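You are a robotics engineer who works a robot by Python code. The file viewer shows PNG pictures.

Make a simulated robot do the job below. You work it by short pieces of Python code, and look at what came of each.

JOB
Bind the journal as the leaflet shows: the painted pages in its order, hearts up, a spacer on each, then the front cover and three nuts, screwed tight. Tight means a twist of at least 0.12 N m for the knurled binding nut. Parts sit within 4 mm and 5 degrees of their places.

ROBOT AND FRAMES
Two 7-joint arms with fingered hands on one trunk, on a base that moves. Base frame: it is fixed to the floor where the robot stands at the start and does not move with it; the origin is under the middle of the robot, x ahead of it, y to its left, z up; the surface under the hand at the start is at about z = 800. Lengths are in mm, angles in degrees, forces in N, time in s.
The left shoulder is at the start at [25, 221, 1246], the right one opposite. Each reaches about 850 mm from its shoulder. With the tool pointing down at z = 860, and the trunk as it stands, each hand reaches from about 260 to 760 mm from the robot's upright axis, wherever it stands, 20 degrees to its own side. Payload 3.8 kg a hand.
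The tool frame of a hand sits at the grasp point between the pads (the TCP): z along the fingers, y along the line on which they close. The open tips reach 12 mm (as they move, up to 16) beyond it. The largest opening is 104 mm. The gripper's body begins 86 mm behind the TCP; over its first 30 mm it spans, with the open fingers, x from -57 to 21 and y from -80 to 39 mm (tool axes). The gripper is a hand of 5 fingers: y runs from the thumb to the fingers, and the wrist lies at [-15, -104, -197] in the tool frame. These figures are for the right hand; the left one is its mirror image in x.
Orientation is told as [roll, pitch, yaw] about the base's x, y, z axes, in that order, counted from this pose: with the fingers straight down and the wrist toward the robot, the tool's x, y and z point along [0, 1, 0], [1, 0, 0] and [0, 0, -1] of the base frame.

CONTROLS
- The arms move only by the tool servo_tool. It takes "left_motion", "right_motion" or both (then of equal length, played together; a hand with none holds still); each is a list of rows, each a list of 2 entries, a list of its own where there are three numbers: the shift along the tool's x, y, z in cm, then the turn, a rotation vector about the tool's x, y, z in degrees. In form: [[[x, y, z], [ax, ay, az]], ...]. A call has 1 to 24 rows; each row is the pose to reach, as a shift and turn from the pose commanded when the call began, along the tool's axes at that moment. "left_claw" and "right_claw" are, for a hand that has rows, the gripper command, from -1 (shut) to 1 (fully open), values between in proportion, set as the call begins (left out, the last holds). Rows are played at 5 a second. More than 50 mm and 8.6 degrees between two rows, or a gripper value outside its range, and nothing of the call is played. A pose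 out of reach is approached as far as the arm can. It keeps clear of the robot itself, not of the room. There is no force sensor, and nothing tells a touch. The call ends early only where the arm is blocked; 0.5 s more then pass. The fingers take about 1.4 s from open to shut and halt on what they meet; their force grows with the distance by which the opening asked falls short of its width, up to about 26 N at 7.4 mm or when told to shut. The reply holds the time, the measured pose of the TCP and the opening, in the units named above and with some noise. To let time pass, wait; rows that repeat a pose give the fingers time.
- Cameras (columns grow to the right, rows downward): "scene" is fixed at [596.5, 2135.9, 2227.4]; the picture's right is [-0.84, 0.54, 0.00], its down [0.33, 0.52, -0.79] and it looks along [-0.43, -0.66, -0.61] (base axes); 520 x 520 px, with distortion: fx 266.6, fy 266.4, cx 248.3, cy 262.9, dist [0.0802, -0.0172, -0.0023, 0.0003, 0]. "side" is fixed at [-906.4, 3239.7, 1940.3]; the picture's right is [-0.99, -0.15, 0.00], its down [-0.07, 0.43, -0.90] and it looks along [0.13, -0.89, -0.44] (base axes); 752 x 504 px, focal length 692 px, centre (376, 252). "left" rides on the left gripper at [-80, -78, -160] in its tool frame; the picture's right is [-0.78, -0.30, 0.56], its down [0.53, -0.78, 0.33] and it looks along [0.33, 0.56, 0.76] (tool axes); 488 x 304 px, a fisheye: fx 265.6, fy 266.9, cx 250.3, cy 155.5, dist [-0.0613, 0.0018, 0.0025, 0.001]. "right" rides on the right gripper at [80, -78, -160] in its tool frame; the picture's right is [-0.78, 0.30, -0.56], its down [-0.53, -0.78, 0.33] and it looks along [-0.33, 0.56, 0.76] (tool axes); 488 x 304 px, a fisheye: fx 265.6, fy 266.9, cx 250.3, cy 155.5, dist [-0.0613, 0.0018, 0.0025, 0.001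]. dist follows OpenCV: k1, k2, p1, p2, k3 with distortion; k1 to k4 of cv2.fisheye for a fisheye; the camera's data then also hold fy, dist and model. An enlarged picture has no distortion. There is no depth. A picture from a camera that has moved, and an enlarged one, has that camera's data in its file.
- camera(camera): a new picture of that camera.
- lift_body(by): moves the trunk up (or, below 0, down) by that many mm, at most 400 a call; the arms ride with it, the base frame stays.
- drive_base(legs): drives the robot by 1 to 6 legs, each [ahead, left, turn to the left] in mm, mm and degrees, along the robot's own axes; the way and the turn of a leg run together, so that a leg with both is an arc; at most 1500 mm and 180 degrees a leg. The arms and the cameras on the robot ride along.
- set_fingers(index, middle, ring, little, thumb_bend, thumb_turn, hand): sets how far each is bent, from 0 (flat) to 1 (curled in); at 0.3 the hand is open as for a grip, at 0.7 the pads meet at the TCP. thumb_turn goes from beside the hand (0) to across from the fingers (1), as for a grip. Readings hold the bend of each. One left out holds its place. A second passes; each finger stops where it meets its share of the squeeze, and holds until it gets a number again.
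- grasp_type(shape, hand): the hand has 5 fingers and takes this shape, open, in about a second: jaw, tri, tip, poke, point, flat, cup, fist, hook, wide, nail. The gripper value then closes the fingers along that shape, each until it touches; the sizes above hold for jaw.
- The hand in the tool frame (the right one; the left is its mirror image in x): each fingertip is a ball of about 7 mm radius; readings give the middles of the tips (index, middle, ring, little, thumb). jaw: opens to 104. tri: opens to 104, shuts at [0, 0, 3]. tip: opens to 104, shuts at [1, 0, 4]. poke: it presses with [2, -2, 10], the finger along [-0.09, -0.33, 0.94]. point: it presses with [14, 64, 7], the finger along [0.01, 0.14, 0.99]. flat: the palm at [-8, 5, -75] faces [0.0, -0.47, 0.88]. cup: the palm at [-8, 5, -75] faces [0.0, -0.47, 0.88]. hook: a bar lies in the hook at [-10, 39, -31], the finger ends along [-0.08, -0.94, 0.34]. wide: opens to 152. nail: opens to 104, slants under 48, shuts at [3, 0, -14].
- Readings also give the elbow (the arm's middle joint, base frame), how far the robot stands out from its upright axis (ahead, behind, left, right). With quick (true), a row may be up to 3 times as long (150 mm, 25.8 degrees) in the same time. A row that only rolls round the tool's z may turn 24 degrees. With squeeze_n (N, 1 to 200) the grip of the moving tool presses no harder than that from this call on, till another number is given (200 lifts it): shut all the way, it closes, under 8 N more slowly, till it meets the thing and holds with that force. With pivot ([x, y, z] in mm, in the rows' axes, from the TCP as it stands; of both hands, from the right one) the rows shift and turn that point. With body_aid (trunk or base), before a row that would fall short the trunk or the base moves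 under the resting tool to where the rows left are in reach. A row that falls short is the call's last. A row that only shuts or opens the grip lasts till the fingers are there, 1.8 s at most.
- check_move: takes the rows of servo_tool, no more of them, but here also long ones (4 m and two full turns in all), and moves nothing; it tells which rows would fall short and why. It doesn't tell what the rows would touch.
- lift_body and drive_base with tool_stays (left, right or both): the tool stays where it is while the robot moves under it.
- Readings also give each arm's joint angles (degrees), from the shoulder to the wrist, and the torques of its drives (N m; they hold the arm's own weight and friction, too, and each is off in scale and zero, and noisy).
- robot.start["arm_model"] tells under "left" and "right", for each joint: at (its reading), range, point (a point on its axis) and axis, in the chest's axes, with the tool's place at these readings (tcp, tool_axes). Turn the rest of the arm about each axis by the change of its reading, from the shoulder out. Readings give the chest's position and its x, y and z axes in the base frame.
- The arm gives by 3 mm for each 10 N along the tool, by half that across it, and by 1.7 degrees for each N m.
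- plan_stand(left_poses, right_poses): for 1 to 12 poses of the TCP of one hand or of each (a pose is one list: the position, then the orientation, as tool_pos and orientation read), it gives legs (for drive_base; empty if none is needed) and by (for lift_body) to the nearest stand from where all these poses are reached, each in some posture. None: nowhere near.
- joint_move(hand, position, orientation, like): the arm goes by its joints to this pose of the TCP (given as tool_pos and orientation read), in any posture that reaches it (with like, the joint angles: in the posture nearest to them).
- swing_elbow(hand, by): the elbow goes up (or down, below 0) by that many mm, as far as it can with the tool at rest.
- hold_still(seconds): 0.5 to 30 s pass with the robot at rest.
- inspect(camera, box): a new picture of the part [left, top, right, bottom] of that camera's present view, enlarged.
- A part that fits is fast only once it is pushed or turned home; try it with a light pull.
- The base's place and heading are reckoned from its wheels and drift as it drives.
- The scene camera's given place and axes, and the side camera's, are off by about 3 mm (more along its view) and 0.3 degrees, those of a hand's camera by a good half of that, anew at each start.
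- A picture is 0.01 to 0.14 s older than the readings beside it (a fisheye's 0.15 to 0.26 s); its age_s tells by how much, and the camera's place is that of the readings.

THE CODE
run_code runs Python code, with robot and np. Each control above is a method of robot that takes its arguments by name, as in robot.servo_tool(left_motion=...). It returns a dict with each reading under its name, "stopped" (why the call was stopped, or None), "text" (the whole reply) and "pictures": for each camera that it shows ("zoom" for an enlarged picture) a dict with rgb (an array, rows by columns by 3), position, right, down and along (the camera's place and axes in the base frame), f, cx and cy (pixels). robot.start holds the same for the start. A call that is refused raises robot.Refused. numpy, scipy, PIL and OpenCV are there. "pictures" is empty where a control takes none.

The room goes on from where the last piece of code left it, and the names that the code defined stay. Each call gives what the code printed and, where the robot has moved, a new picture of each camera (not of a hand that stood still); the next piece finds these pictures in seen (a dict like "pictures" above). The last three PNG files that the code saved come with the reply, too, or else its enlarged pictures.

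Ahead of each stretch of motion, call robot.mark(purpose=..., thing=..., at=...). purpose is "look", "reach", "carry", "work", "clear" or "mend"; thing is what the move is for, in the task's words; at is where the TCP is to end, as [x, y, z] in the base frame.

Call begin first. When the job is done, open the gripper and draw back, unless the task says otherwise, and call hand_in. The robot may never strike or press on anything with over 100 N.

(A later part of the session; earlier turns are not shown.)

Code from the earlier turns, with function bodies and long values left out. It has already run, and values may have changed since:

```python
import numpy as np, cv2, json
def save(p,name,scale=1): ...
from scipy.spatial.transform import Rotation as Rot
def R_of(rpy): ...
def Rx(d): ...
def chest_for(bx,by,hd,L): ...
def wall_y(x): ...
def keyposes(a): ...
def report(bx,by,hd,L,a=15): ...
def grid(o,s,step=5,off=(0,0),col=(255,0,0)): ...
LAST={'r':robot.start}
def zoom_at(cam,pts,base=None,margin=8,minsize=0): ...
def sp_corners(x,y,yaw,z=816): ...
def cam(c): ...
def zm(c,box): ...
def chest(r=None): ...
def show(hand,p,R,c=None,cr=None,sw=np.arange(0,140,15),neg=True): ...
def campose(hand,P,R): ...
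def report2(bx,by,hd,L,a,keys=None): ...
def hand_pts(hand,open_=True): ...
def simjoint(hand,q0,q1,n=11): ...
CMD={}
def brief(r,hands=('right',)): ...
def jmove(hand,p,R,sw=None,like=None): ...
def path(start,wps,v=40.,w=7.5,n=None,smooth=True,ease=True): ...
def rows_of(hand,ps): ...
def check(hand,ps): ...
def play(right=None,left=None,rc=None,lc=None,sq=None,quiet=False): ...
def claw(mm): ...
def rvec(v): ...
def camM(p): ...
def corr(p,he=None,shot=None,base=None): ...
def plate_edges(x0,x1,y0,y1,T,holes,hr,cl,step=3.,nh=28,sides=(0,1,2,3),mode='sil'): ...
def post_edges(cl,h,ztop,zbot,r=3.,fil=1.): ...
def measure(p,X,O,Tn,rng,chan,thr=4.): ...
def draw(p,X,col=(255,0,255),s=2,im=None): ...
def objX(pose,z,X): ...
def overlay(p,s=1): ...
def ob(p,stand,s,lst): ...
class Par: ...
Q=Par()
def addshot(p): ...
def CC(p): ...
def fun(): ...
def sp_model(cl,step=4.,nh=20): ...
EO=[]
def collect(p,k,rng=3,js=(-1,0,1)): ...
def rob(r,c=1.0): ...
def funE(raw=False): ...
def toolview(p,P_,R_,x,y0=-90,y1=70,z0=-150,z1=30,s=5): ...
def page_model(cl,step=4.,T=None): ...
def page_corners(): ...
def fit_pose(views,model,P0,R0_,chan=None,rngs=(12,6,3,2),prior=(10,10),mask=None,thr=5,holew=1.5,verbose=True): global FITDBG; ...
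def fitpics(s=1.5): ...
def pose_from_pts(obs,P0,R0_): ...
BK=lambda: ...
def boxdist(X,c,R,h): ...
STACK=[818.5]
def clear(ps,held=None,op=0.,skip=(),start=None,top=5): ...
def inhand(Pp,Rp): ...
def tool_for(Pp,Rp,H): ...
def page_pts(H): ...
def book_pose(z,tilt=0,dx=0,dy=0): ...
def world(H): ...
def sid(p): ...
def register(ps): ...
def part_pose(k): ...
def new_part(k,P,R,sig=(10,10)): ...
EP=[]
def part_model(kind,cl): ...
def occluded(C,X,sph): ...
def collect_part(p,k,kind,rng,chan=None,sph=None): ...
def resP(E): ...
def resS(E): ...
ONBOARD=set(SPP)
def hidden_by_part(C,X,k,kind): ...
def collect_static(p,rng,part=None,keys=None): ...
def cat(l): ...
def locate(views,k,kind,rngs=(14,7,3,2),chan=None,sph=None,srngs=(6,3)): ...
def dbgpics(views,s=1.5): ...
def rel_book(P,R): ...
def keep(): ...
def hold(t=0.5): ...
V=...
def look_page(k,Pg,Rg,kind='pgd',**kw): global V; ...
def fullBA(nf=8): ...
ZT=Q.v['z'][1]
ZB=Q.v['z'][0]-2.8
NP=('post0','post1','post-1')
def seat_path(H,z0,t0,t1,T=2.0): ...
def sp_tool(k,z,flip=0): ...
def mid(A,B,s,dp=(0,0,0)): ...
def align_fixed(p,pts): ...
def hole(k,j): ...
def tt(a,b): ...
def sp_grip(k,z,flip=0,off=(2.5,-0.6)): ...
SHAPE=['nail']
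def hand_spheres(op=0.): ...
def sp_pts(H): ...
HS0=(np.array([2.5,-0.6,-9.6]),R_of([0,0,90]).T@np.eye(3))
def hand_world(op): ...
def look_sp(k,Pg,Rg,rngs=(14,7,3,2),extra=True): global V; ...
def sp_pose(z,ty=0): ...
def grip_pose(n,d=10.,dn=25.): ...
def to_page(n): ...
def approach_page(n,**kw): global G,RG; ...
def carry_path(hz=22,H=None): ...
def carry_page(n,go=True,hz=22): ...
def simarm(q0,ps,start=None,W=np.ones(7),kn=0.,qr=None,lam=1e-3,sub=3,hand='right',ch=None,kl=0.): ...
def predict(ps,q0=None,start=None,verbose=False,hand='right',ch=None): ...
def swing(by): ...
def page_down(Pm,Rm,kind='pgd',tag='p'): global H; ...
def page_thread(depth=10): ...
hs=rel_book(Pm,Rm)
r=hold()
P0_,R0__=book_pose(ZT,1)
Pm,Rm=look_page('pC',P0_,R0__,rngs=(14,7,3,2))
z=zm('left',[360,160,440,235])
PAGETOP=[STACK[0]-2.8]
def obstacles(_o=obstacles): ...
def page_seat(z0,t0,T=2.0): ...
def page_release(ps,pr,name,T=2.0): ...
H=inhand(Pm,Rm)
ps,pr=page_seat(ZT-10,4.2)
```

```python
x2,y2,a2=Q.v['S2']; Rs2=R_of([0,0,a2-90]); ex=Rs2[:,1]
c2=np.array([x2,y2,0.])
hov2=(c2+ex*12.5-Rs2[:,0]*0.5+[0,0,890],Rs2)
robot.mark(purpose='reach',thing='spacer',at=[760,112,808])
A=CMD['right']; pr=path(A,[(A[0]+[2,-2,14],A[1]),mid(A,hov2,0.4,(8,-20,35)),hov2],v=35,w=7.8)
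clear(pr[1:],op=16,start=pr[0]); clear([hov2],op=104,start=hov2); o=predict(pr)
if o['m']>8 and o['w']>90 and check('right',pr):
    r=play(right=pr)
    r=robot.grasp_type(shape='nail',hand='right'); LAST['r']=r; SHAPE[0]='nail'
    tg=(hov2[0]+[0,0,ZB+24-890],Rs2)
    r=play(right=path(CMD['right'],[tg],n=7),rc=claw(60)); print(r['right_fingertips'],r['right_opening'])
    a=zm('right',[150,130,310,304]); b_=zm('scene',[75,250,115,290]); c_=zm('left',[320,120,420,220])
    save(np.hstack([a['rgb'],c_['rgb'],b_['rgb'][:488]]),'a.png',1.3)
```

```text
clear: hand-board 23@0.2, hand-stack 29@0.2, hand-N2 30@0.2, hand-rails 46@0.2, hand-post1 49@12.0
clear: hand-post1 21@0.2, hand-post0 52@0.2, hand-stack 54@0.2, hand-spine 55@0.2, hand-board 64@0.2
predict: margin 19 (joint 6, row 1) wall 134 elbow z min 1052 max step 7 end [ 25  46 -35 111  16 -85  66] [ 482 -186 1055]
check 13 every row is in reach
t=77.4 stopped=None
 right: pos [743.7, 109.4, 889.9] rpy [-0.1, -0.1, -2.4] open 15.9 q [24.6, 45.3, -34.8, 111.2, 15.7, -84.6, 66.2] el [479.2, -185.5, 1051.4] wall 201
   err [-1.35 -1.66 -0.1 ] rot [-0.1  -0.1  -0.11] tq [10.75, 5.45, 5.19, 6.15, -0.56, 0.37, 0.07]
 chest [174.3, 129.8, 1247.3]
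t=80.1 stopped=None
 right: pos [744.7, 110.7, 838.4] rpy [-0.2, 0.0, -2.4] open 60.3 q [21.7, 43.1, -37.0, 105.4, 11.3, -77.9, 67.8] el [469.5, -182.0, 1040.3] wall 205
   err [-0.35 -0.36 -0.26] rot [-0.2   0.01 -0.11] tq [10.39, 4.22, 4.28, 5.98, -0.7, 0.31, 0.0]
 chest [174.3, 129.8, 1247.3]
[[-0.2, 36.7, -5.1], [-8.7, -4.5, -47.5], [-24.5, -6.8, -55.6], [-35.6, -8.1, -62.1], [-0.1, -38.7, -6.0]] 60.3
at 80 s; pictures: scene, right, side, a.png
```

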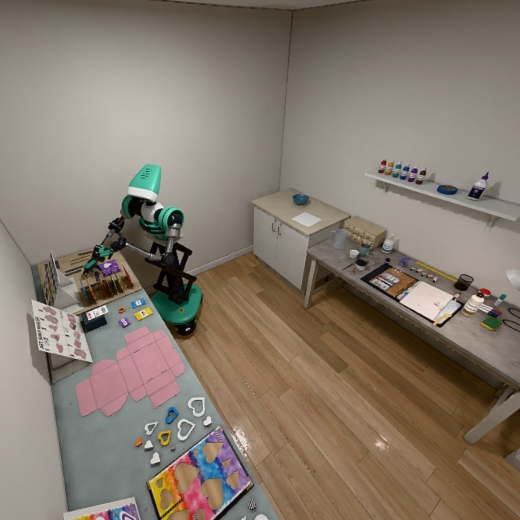

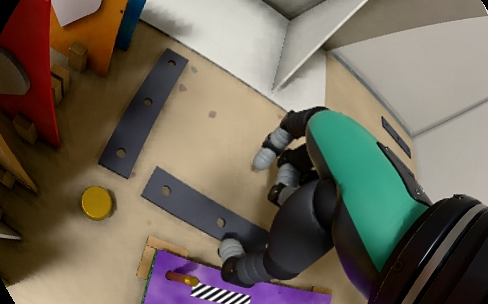

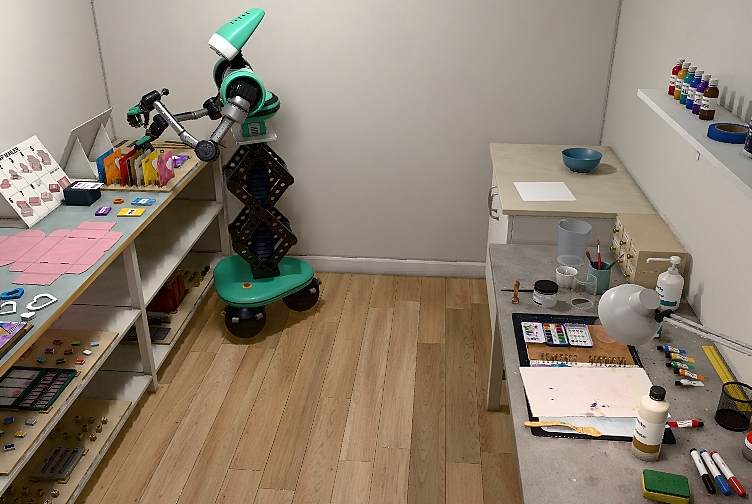

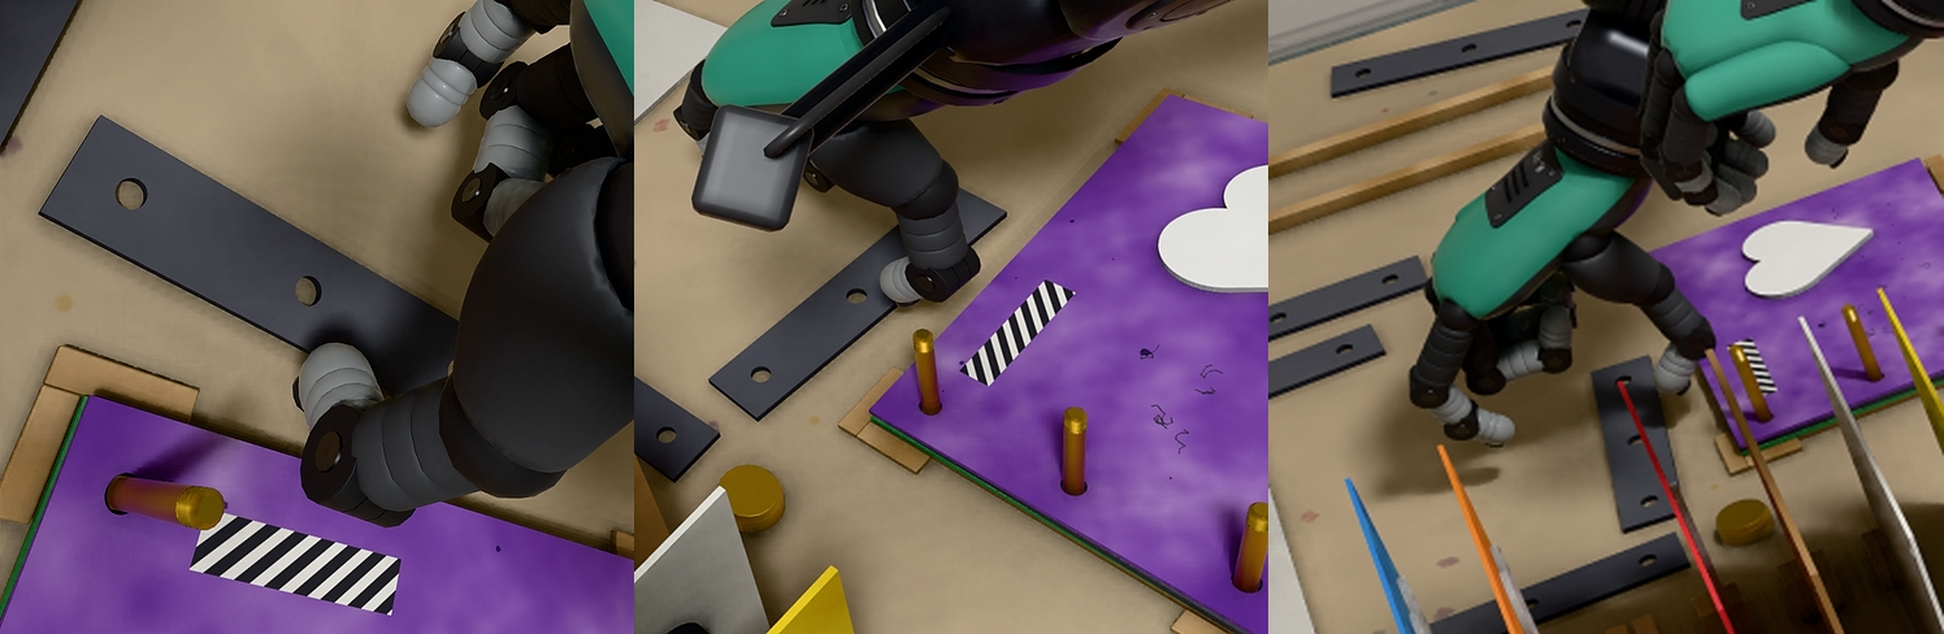

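```python
robot.mark(purpose='work',thing='spacer',at=[780,110,818])
P0_=CMD['right'][0].copy(); P0_[2]=0; P0_+=Rs2[:,0]*0.6
pr=[(P0_+ex*dx+[0,0,ZB+dz],Rs2) for dx,dz in((3,16),(4.5,9),(5,4.6),(6,3.7),(11,3.6),(18,3.6),(25,3.6),(31,3.6),(34.5,3.6))]
r=play(right=pr); print(r['right_fingertips'],r['right_opening'])
def refit_spacer(k,guess,views,rngs=(16,8,4,2.5)):
    register(views); Q.v[k]=np.array(guess,float); Q.m[k]=Q.v[k].copy(); shots=sorted({sid(p) for p in views})
    for s in shots:
        if s[0]=='R': Q.s[s]=Q.s[s]*1.5
    for rng in rngs:
        EO.clear(); c=max(.4,rng/5)
        for p in views: collect_static(p,rng)
        Q.solve(lambda:rob(cat(resS(EO)),c)/max(1,c)/1.5,[k]+shots,max_nfev=15)
    print(k,Q.v[k],[(e[0]['cam'][0],e[1],int((np.abs(r)<.7).sum())) for e,r in zip(EO,resS(EO)) if (np.abs(r)<.7).sum()>8],[Q.v[s]-Q.m[s] for s in shots])
    EP.clear()
V=[zm('right',[20,40,300,304]),zm('left',[280,100,420,235])]
S2old=Q.v['S2'].copy()
refit_spacer('S2',S2old+[25.5,-1,0],V); save(dbgpics(V),'a.png')
```

```text
t=82.2 stopped=None
 right: pos [780.1, 110.7, 818.1] rpy [-0.1, -0.1, -2.5] open 60.0 q [25.5, 40.6, -38.3, 95.6, 12.0, -72.3, 65.2] el [478.7, -164.6, 1038.1] wall 222
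   err [ 0.55  0.41 -0.16] rot [-0.1  -0.1  -0.21] tq [11.76, 4.01, 4.52, 5.34, -0.55, 0.33, -0.09]
 chest [174.1, 129.8, 1247.4]
[[-0.2, 36.7, -5.1], [-8.7, -4.5, -47.5], [-24.5, -6.8, -55.6], [-35.6, -8.1, -62.1], [-0.1, -38.7, -6.0]] 60.0
S2 [755.21 112.07  89.69] [('r', 'P', 59), ('r', 'S1', 50), ('r', 'S2', 63), ('l', 'P', 49), ('l', 'P', 49), ('l', 'P', 67), ('l', 'S1', 94), ('l', 'S2', 93), ('l', 'S4', 39), ('l', 'S5', 15)] [array([ 0.28, -0.07, -0.32,  0.02, -0.02, -0.03]), array([-2.19, -2.14,  0.95, -0.02,  0.03, -0.05])]
at 82 s; pictures: scene, right, side, a.png
```

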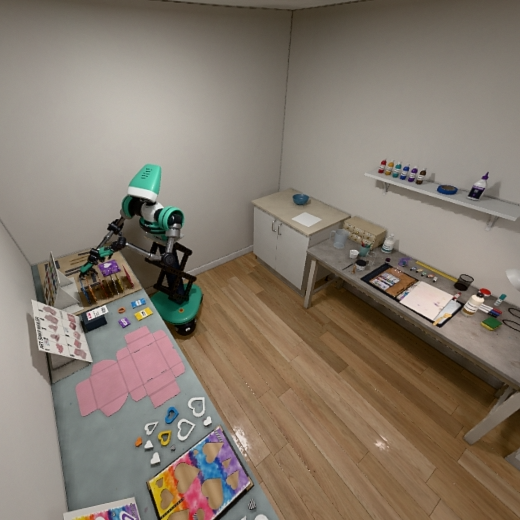

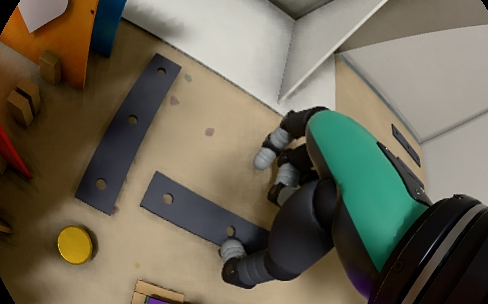

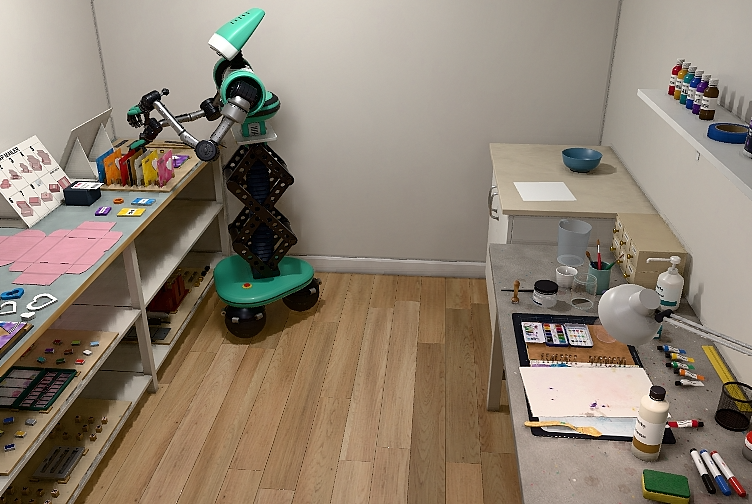

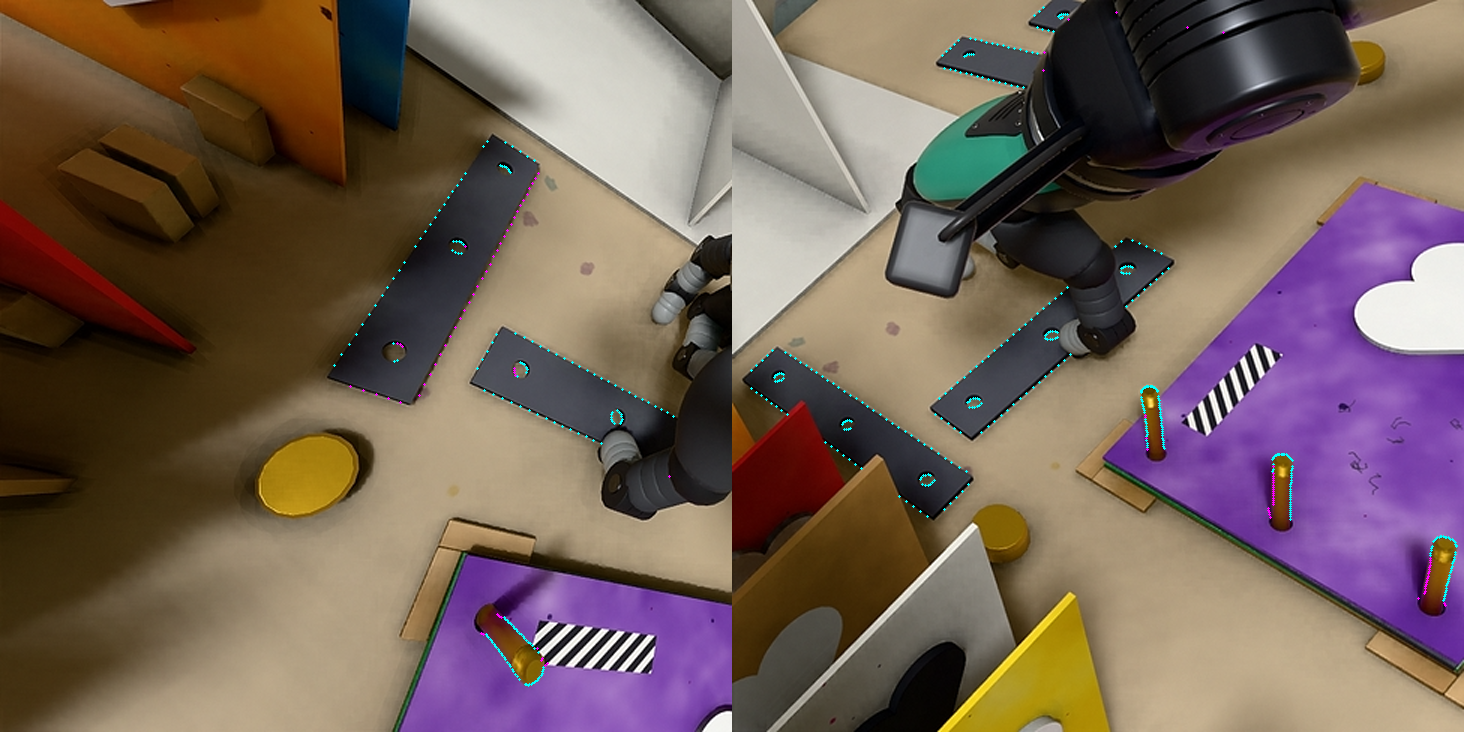

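```python
robot.mark(purpose='reach',thing='spacer',at=[757,110,808])
A=CMD['right']; tg=sp_grip('S2',ZB+3,off=(2.2,-3.0))
pr=[(A[0]+[-2,0,2.5],A[1])]+path((A[0]+[-2,0,2.5],A[1]),[tg],n=4)
r=play(right=pr,rc=claw(35)); print(r['right_fingertips'],r['right_opening'])
V=[zm('right',[20,40,300,304]),zm('left',[280,100,420,235])]
refit_spacer('S2',Q.v['S2'],V,(8,4,2.5)); save(dbgpics(V),'a.png')
```

```text
t=83.6 stopped=None
 right: pos [757.9, 109.0, 817.6] rpy [0.0, -0.2, -0.4] open 30.2 q [22.4, 42.6, -38.3, 100.4, 11.5, -72.4, 66.0] el [472.1, -176.0, 1038.9] wall 211
   err [-0.3  -0.86 -0.06] rot [-0.   -0.2  -0.09] tq [11.59, 4.32, 4.63, 5.77, -0.48, 0.25, -0.04]
 chest [174.3, 129.9, 1247.4]
[[2.0, 20.2, -15.1], [-9.4, -3.6, -48.8], [-25.2, -6.8, -56.3], [-36.0, -8.0, -62.9], [1.6, -20.9, -16.1]] 30.2
S2 [757.38 112.09  90.08] [('r', 'P', 50), ('r', 'S1', 58), ('r', 'S2', 68), ('l', 'P', 50), ('l', 'P', 48), ('l', 'P', 69), ('l', 'S1', 88), ('l', 'S2', 73), ('l', 'S4', 63), ('l', 'S5', 31)] [array([ 0.26, -0.16, -0.39,  0.02, -0.01, -0.04]), array([-0.49, -0.82,  1.31, -0.01, -0.02, -0.03])]
at 84 s; pictures: scene, right, side, a.png
```

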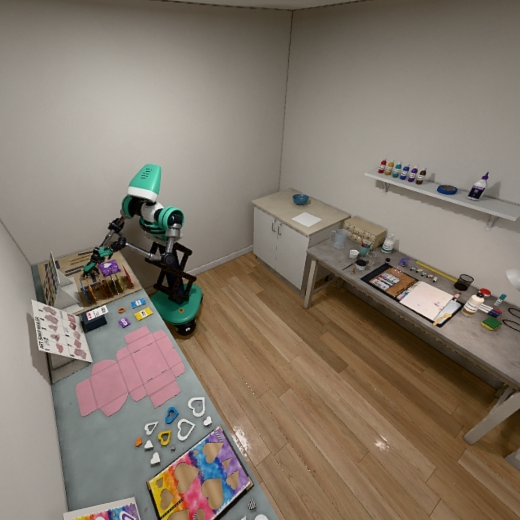

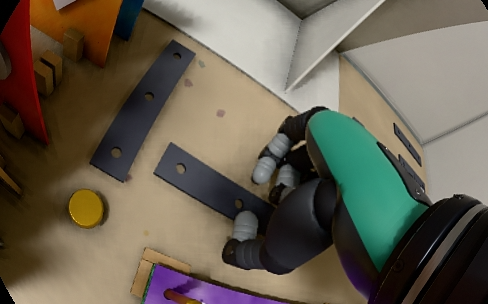

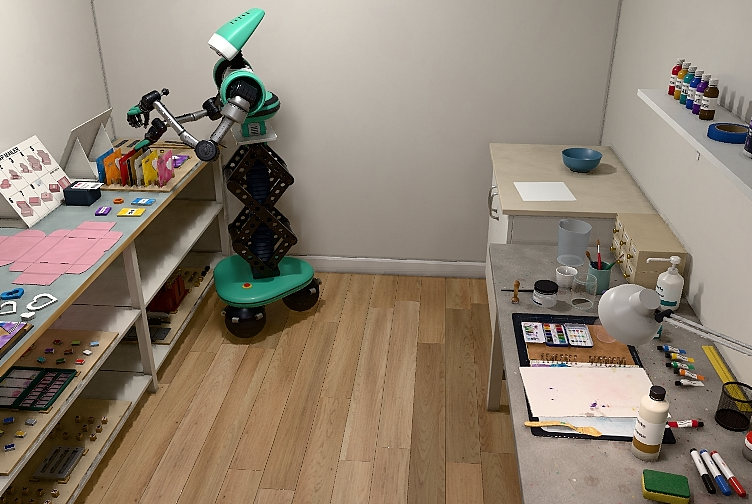

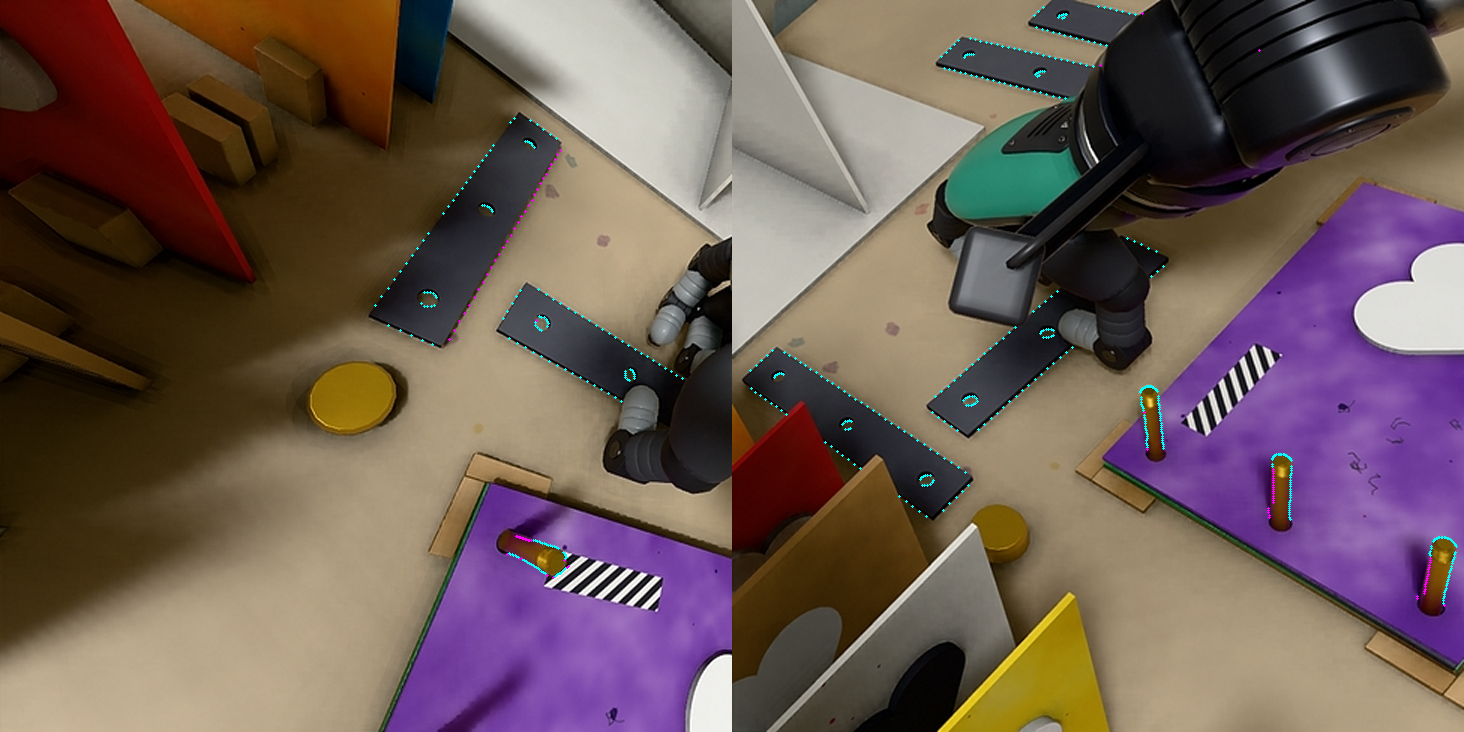

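```python
def sp_pick(k,flip=0,off=(2.2,-0.8),dzs=(0,-3.5,-6,-6.6)):
    r=play(right=[sp_grip(k,ZB+dz,flip,off) for dz in dzs]); print(r['right_fingertips'],r['right_opening'])
    robot.mark(purpose='carry',thing='spacer',at=[630,135,float(STACK[0])])
    r=play(right=[CMD['right']],rc=-1,sq=5,quiet=True); print(r['right_fingertips'],r['right_opening'])
    r=play(right=[sp_grip(k,ZB+dzs[-1]+dz,flip,off) for dz in(8,16,24)],quiet=True); print(r['right_fingertips'],r['right_opening'])
    ONBOARD.discard(k)
    z=zm('right',[140,110,320,270]); save(z,'a.png',1.4); return r['right_opening']
sp_pick('S2',off=(2.2,-1.2))
```

```text
t=84.5 stopped=None
 right: pos [757.5, 109.7, 807.7] rpy [0.0, -0.2, 0.1] open 35.2 q [22.0, 42.2, -38.6, 99.0, 11.0, -70.8, 65.8] el [471.2, -177.1, 1036.0] wall 210
   err [-1.08 -0.19 -0.36] rot [ 0.   -0.2   0.02] tq [10.79, 5.14, 4.72, 6.26, -0.62, 0.33, -0.01]
 chest [174.3, 129.9, 1247.3]
[[2.2, 25.3, -14.1], [-8.3, -3.6, -46.9], [-25.2, -7.5, -56.4], [-36.4, -7.7, -62.3], [2.2, -24.9, -15.8]] 35.2
[[3.9, 17.9, -13.2], [-9.2, -3.7, -51.9], [-24.5, -7.2, -60.8], [-36.7, -7.5, -66.1], [3.4, -18.5, -14.6]] 20.5
[[3.9, 17.9, -13.2], [-8.8, -3.2, -56.9], [-24.7, -4.7, -64.0], [-37.7, -5.7, -68.8], [1.6, -18.9, -15.1]] 20.4
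at 87 s; pictures: scene, right, side, a.png
```

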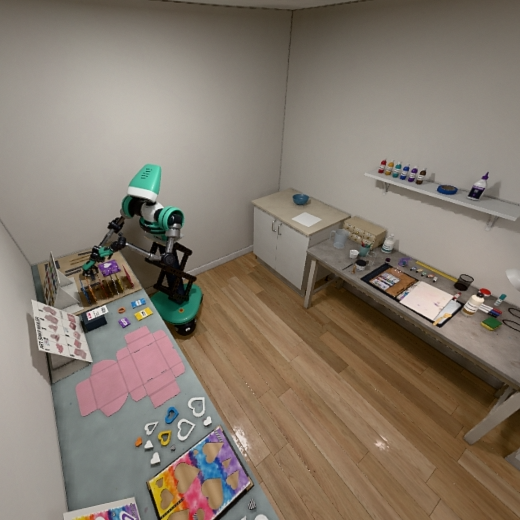

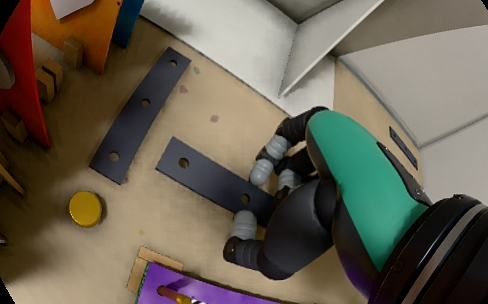

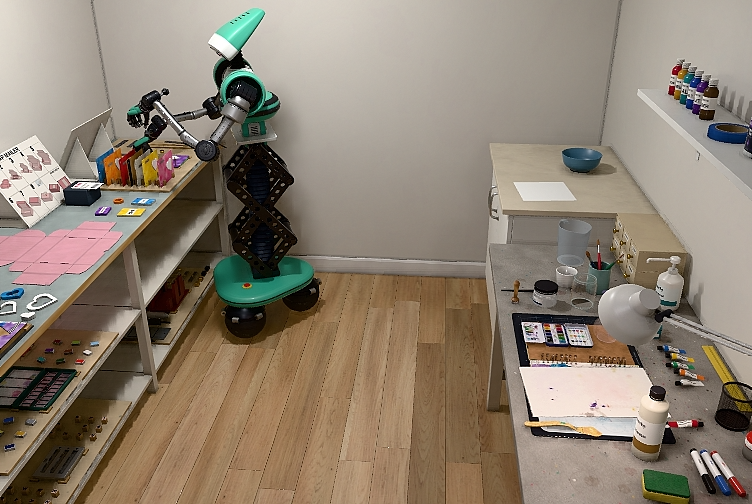

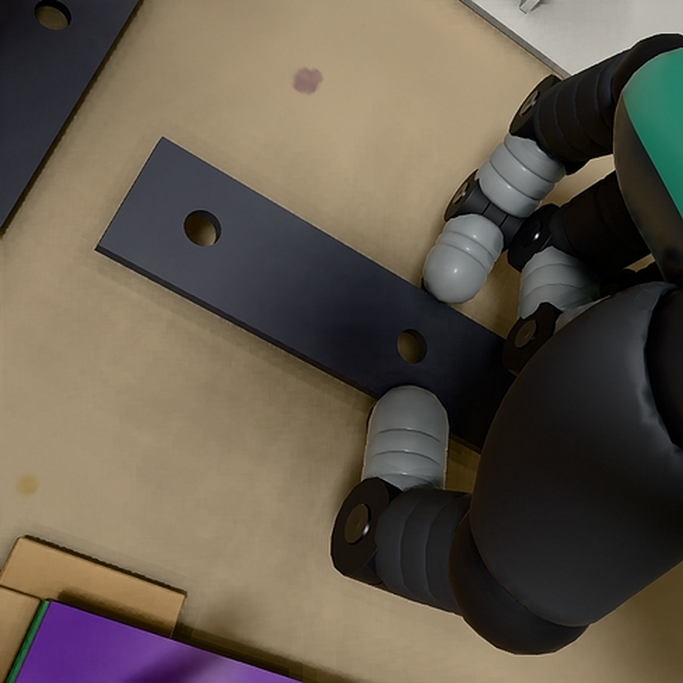

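```python
HS1=(np.array([1.8,-1.2,-8.6]),HS0[1]@rvec([0.3,-3.5,0.3]))
def sp_carry(wps=None,go=True,v=27):
    global H
    H=HS1; tg=tool_for(*sp_pose(ZT+14,-3.5),H); A=CMD['right']
    if wps is None:
        w1=mid(A,tg,0.25); w1=(np.array([*(0.85*A[0][:2]+0.15*tg[0][:2]),tg[0][2]+6]),w1[1]); w2=mid(A,tg,0.72); w2=(np.array([*w2[0][:2],tg[0][2]+12]),w2[1]); wps=[w1,w2]
    pr=path(A,wps+[tg],v=v,w=7.2)
    c1=clear(pr,sp_pts(H),op=21,top=6); o=predict(pr)
    if go and c1>6 and o['m']>5 and o['w']>90 and check('right',pr):
        r=play(right=pr); r=hold(); print(r['right_fingertips'],r['right_opening'])
        P,R=look_sp('sA',*world(H)); H=inhand(P,R); print('in hand',H[0],Rot.from_matrix(HS0[1].T@H[1]).as_rotvec(degrees=True))
        save(dbgpics(V),'a.png'); return P,R
res=sp_carry()
```

```text
clear: part-post-1 8@15.0, part-post0 11@15.0, part-post1 14@15.0, hand-post0 16@15.0, part-board 21@0.2, hand-post1 23@9.5
predict: margin 28 (joint 4, row 10) wall 128 elbow z min 1049 max step 9 end [ 26  64 -43 112  83 -53 -38] [ 483 -248 1118]
check 15 every row is in reach
t=90.4 stopped=None
 right: pos [629.0, 133.6, 871.7] rpy [-0.2, 0.2, 93.2] open 20.4 q [26.3, 63.3, -43.4, 111.9, 82.2, -53.1, -37.7] el [482.0, -247.3, 1117.5] wall 139
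   err [-0.62 -2.22 -0.52] rot [ 0.1  -0.19 -0.15] tq [10.31, 6.12, 5.46, 4.48, 0.33, 0.48, 0.01]
 chest [174.8, 130.0, 1247.3]
[[3.9, 17.9, -13.2], [-8.8, -3.2, -56.9], [-24.7, -4.7, -64.0], [-37.7, -5.7, -68.8], [1.6, -18.9, -15.1]] 20.4
inliers [('l', 'top', 37, 62), ('l', 'sA', 39, 43), ('l', 'top', 81, 90), ('l', 'sA', 50, 51), ('r', 'top', 11, 15), ('r', 'sA', 90, 91), ('r', 'top', 43, 47), ('r', 'sA', 91, 91)] static 540
  ('L', 16) [ 0.12  0.05 -0.05 -0.    0.   -0.02]
  ('R', 16) [ 0.94 -1.77  0.44 -0.03 -0.05 -0.  ]
  top [-0.16  0.09  0.24 -0.02 -0.12  0.42]
  sd [0.14 0.19 0.51 0.59 0.33 0.18]
holes - post tops [[-1.29, -1.25, 10.76], [-1.36, -0.31, 13.25], [-1.43, 0.63, 15.73]] rot [-1.78 -2.88  1.04]
in hand [ 3.16 -1.51 -7.85] [-1.48 -2.88  1.34]
at 91 s; pictures: scene, right, side, a.png
```

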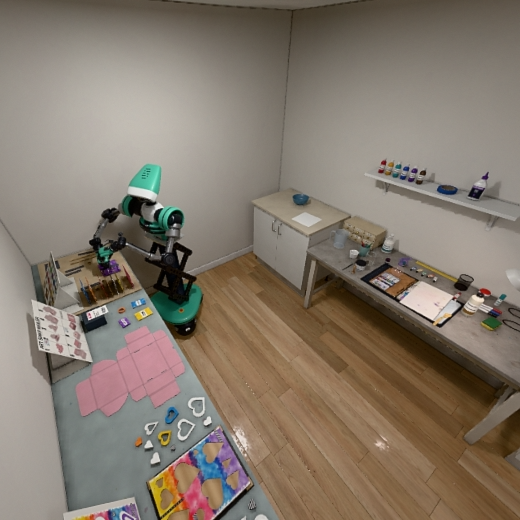

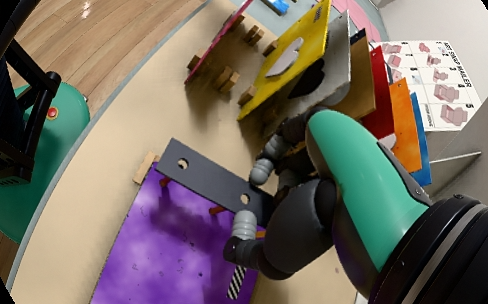

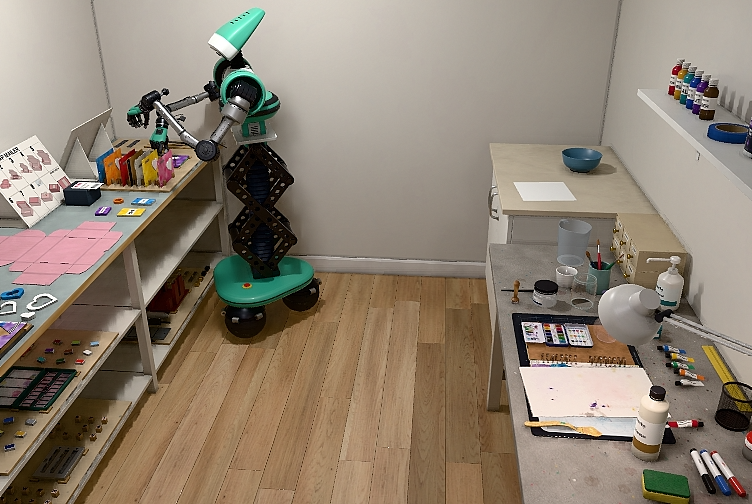

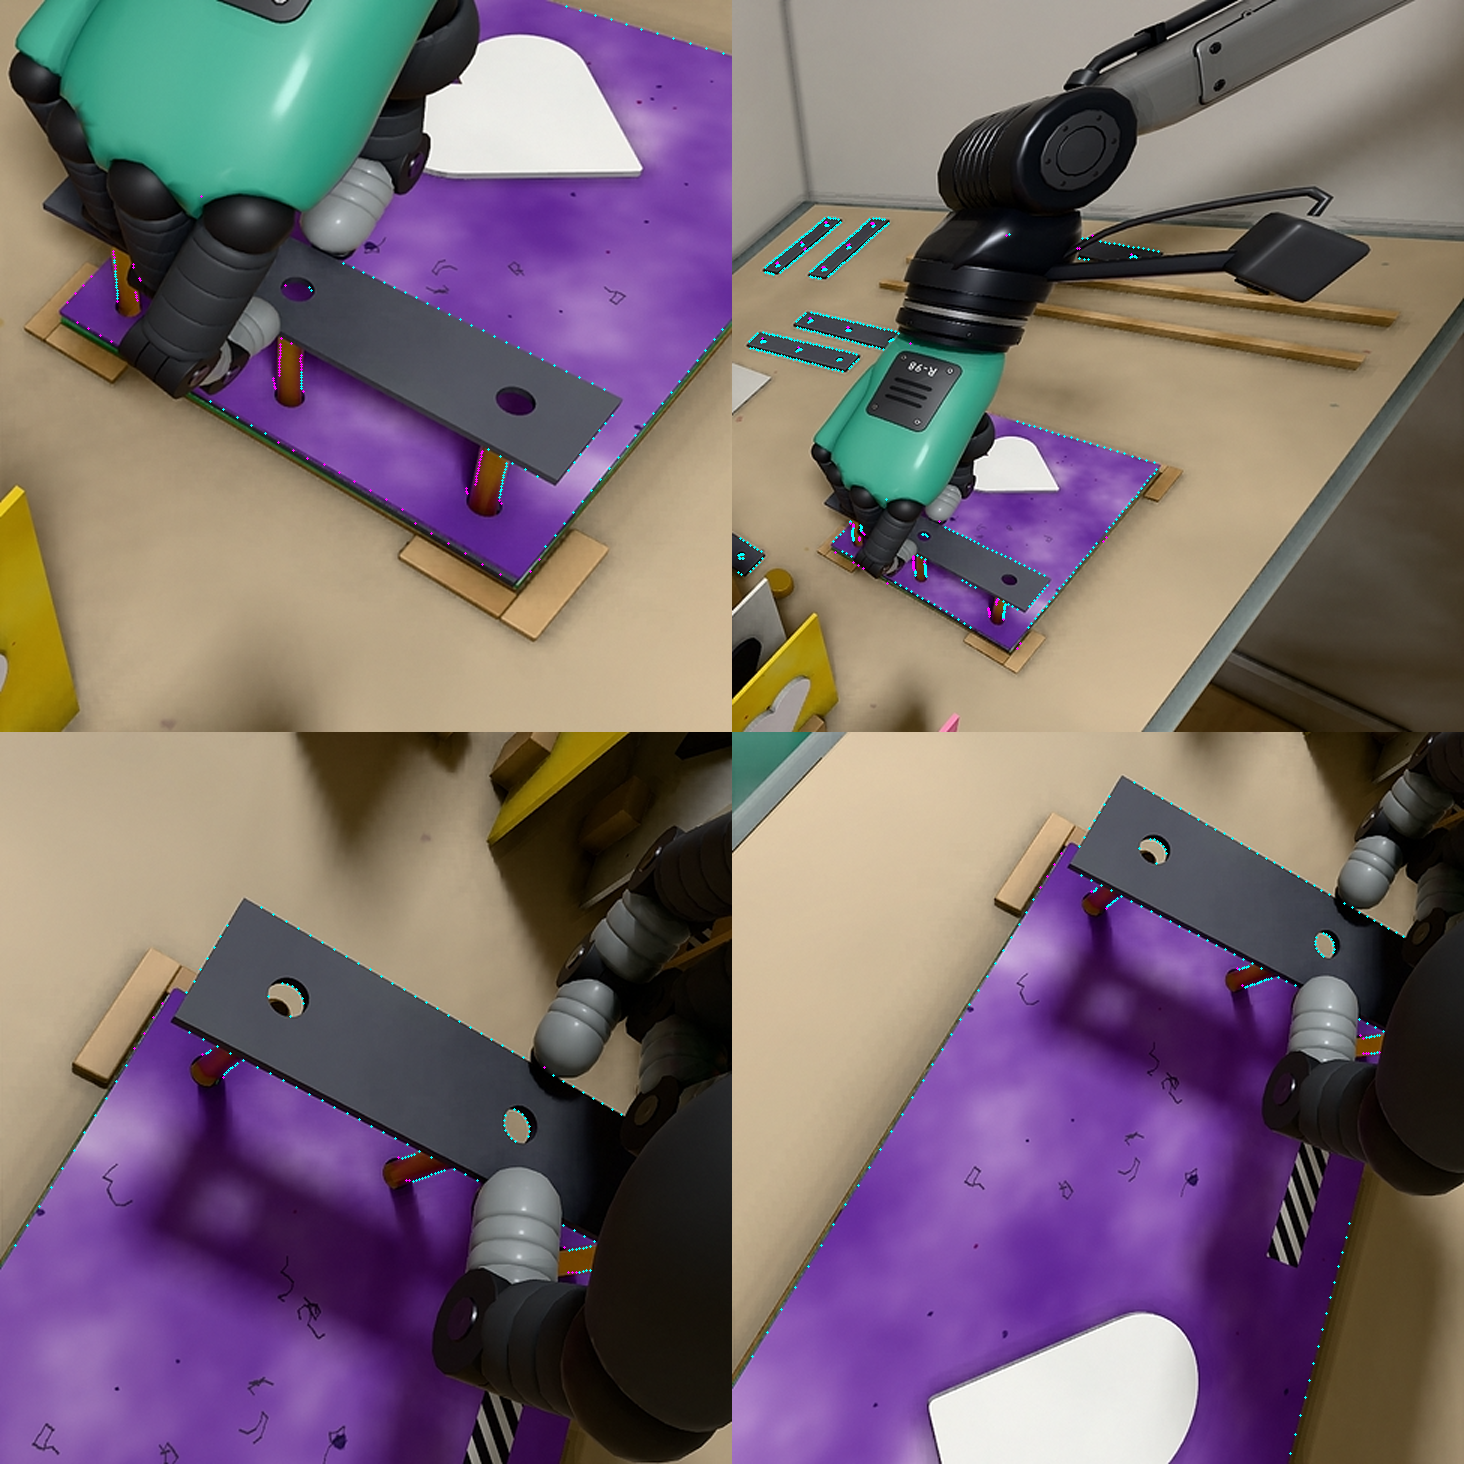

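```python
def sp_tilt(H): return Rot.from_matrix(HS0[1].T@H[1]).as_rotvec(degrees=True)[1]
def sp_down():
    global H
    t0=sp_tilt(H); t=float(np.clip(t0,-2,2)); z0=(world(H)[0][2]-ZT); z1=4.6+abs(np.sin(np.radians(t)))*50
    pr=[tool_for(*sp_pose(ZT+z0+(z1-z0)*s,t0+(t-t0)*min(1,s*1.5)),H) for s in(.4,.8,1)]
    r=play(right=pr,quiet=True); r=hold(); print(r['right_fingertips'])
    P,R=look_sp('sB',*world(H),rngs=(7,3,2)); H=inhand(P,R)
    save(np.hstack([V[0]['rgb'],V[2]['rgb']]),'a.png',1.3); return np.abs(rel_book(P,R)[:,:2]).max()
def sp_thread():
    t0=sp_tilt(H); t=float(np.clip(t0,-2,2)); zend=max(STACK[0]+2.8+3.2-ZT,-35.5)
    dz=[d for d in(3.5,0.5,-3,-8,-14,-20,-26,-31) if d>zend+2.5]+[zend]
    t1=float(np.clip(t0,-4,4)) if zend<-25 else t
    pr=[tool_for(*sp_pose(ZT+d,t+(t1-t)*np.clip((-d-10)/20,0,1)),H) for d in dz]
    r=play(right=pr); print(r['right_fingertips'],r['right_opening']); a=zm('right',[125,110,300,260])
    robot.mark(purpose='clear',thing='spacer',at=[630,135,float(ZT+12)])
    r=play(right=[CMD['right']],rc=claw(35),quiet=True); STACK[0]+=2.8
    save(np.hstack([a['rgb'],zm('right',[125,110,300,260])['rgb'],zm('left',[355,150,440,235])['rgb']]),'b.png',1.3)
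e=sp_down()
if e<1.3: sp_thread()
```

```text
[[1.3, 16.5, -13.0], [-8.8, -3.2, -56.9], [-24.7, -4.7, -64.0], [-37.7, -5.7, -68.8], [1.9, -18.7, -13.8]]
inliers [('l', 'top', 30, 64), ('l', 'sB', 37, 42), ('l', 'top', 65, 95), ('l', 'sB', 39, 51), ('r', 'top', 9, 13), ('r', 'sB', 89, 92), ('r', 'top', 41, 45), ('r', 'sB', 87, 92)] static 495
  ('L', 17) [ 0.15 -0.15 -0.04 -0.01  0.02  0.01]
  ('R', 17) [ 1.59 -1.13  0.   -0.02 -0.05 -0.02]
  top [-0.22  0.6   0.26 -0.26 -0.1   0.44]
  sd [0.15 0.22 0.54 0.65 0.33 0.18]
holes - post tops [[-0.15, 0.35, 3.93], [-0.22, -0.6, 6.34], [-0.29, -1.54, 8.75]] rot [ 1.   -2.79 -1.06]
holes - post tops [[-0.15, 0.35, 3.93], [-0.22, -0.6, 6.34], [-0.29, -1.54, 8.75]] rot [ 1.   -2.79 -1.06]
at 93 s; pictures: scene, right, side, a.png
```

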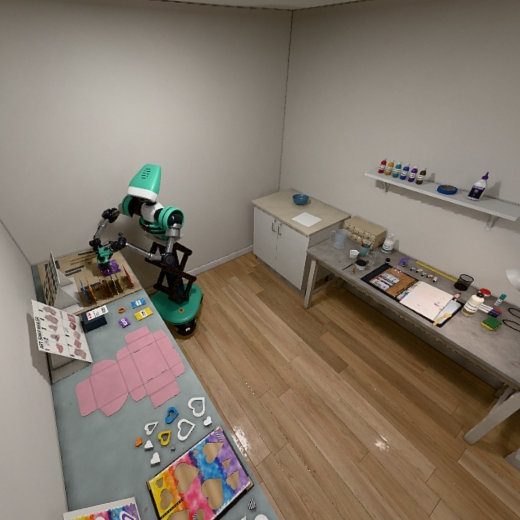

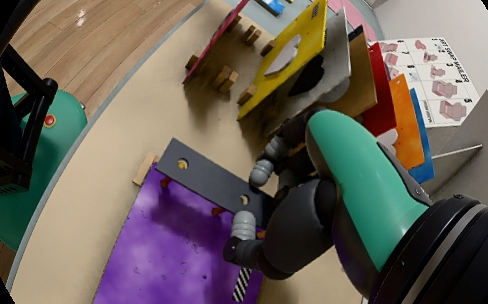

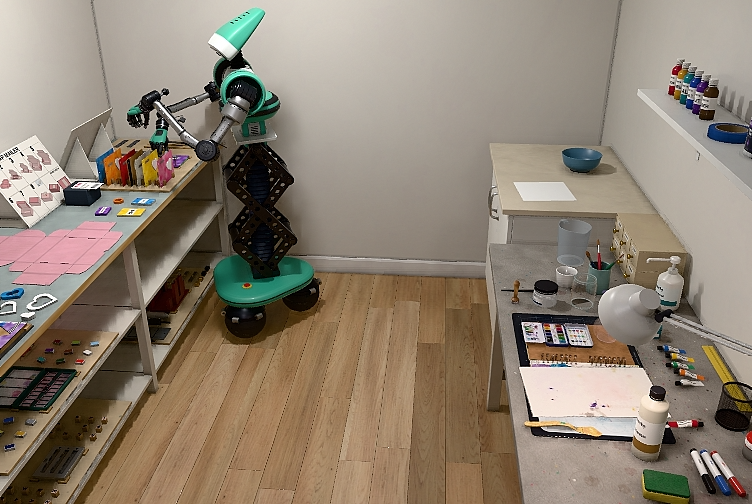

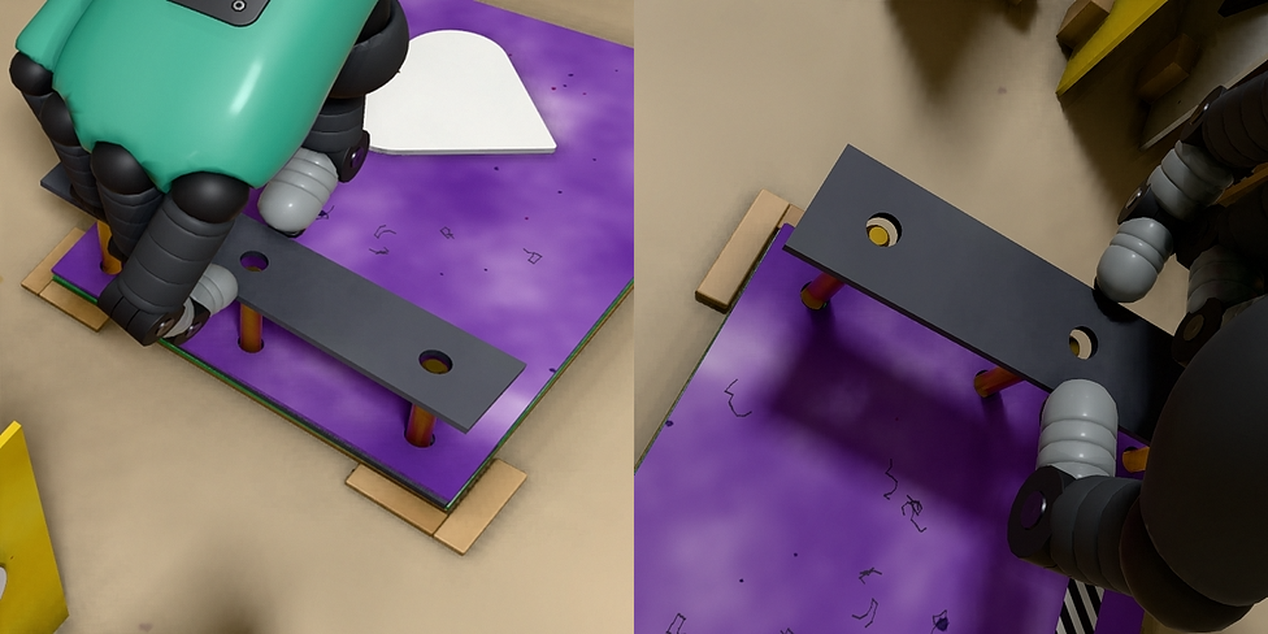

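```python
r=play(right=[tool_for(*sp_pose(ZT+5.3,-2),H)],quiet=True) if False else None
def sp_thread(first=(5.2,3.2,0.5,-3,-8,-14,-20,-26,-31)):
    t0=sp_tilt(H); t=float(np.clip(t0,-2,2)); zend=max(STACK[0]+2.8+3.2-ZT,-35.5)
    dz=[d for d in first if d>zend+1.5]+[zend]
    t1=float(np.clip(t0,-4,4)) if zend<-25 else t
    pr=[tool_for(*sp_pose(ZT+d,t+(t1-t)*np.clip((-d-10)/20,0,1)),H) for d in dz]
    r=play(right=pr); print(r['right_fingertips'],r['right_opening'])
    save(np.hstack([zm('right',[125,110,300,260])['rgb'],zm('left',[355,150,440,235])['rgb']]),'b.png',1.5)
def sp_release():
    robot.mark(purpose='clear',thing='spacer',at=[630,135,float(ZT+12)])
    r=play(right=[CMD['right']],rc=claw(35),quiet=True); STACK[0]+=2.8
sp_thread()
```

```text
t=95.0 stopped=None
 right: pos [630.5, 136.9, 823.0] rpy [-0.3, -0.8, 93.2] open 19.7 q [23.4, 59.5, -45.2, 105.7, 81.3, -48.7, -43.5] el [475.3, -238.7, 1099.6] wall 148
   err [-0.62 -0.04 -0.49] rot [ 0.35 -0.28 -0.19] tq [9.51, 6.27, 5.43, 4.59, 0.32, 0.36, 0.05]
 chest [174.6, 130.1, 1247.3]
[[1.3, 16.5, -13.0], [-8.8, -3.2, -56.9], [-24.7, -4.7, -64.0], [-37.7, -5.7, -68.8], [2.7, -19.7, -13.8]] 19.7
at 95 s; pictures: scene, right, side, b.png
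```

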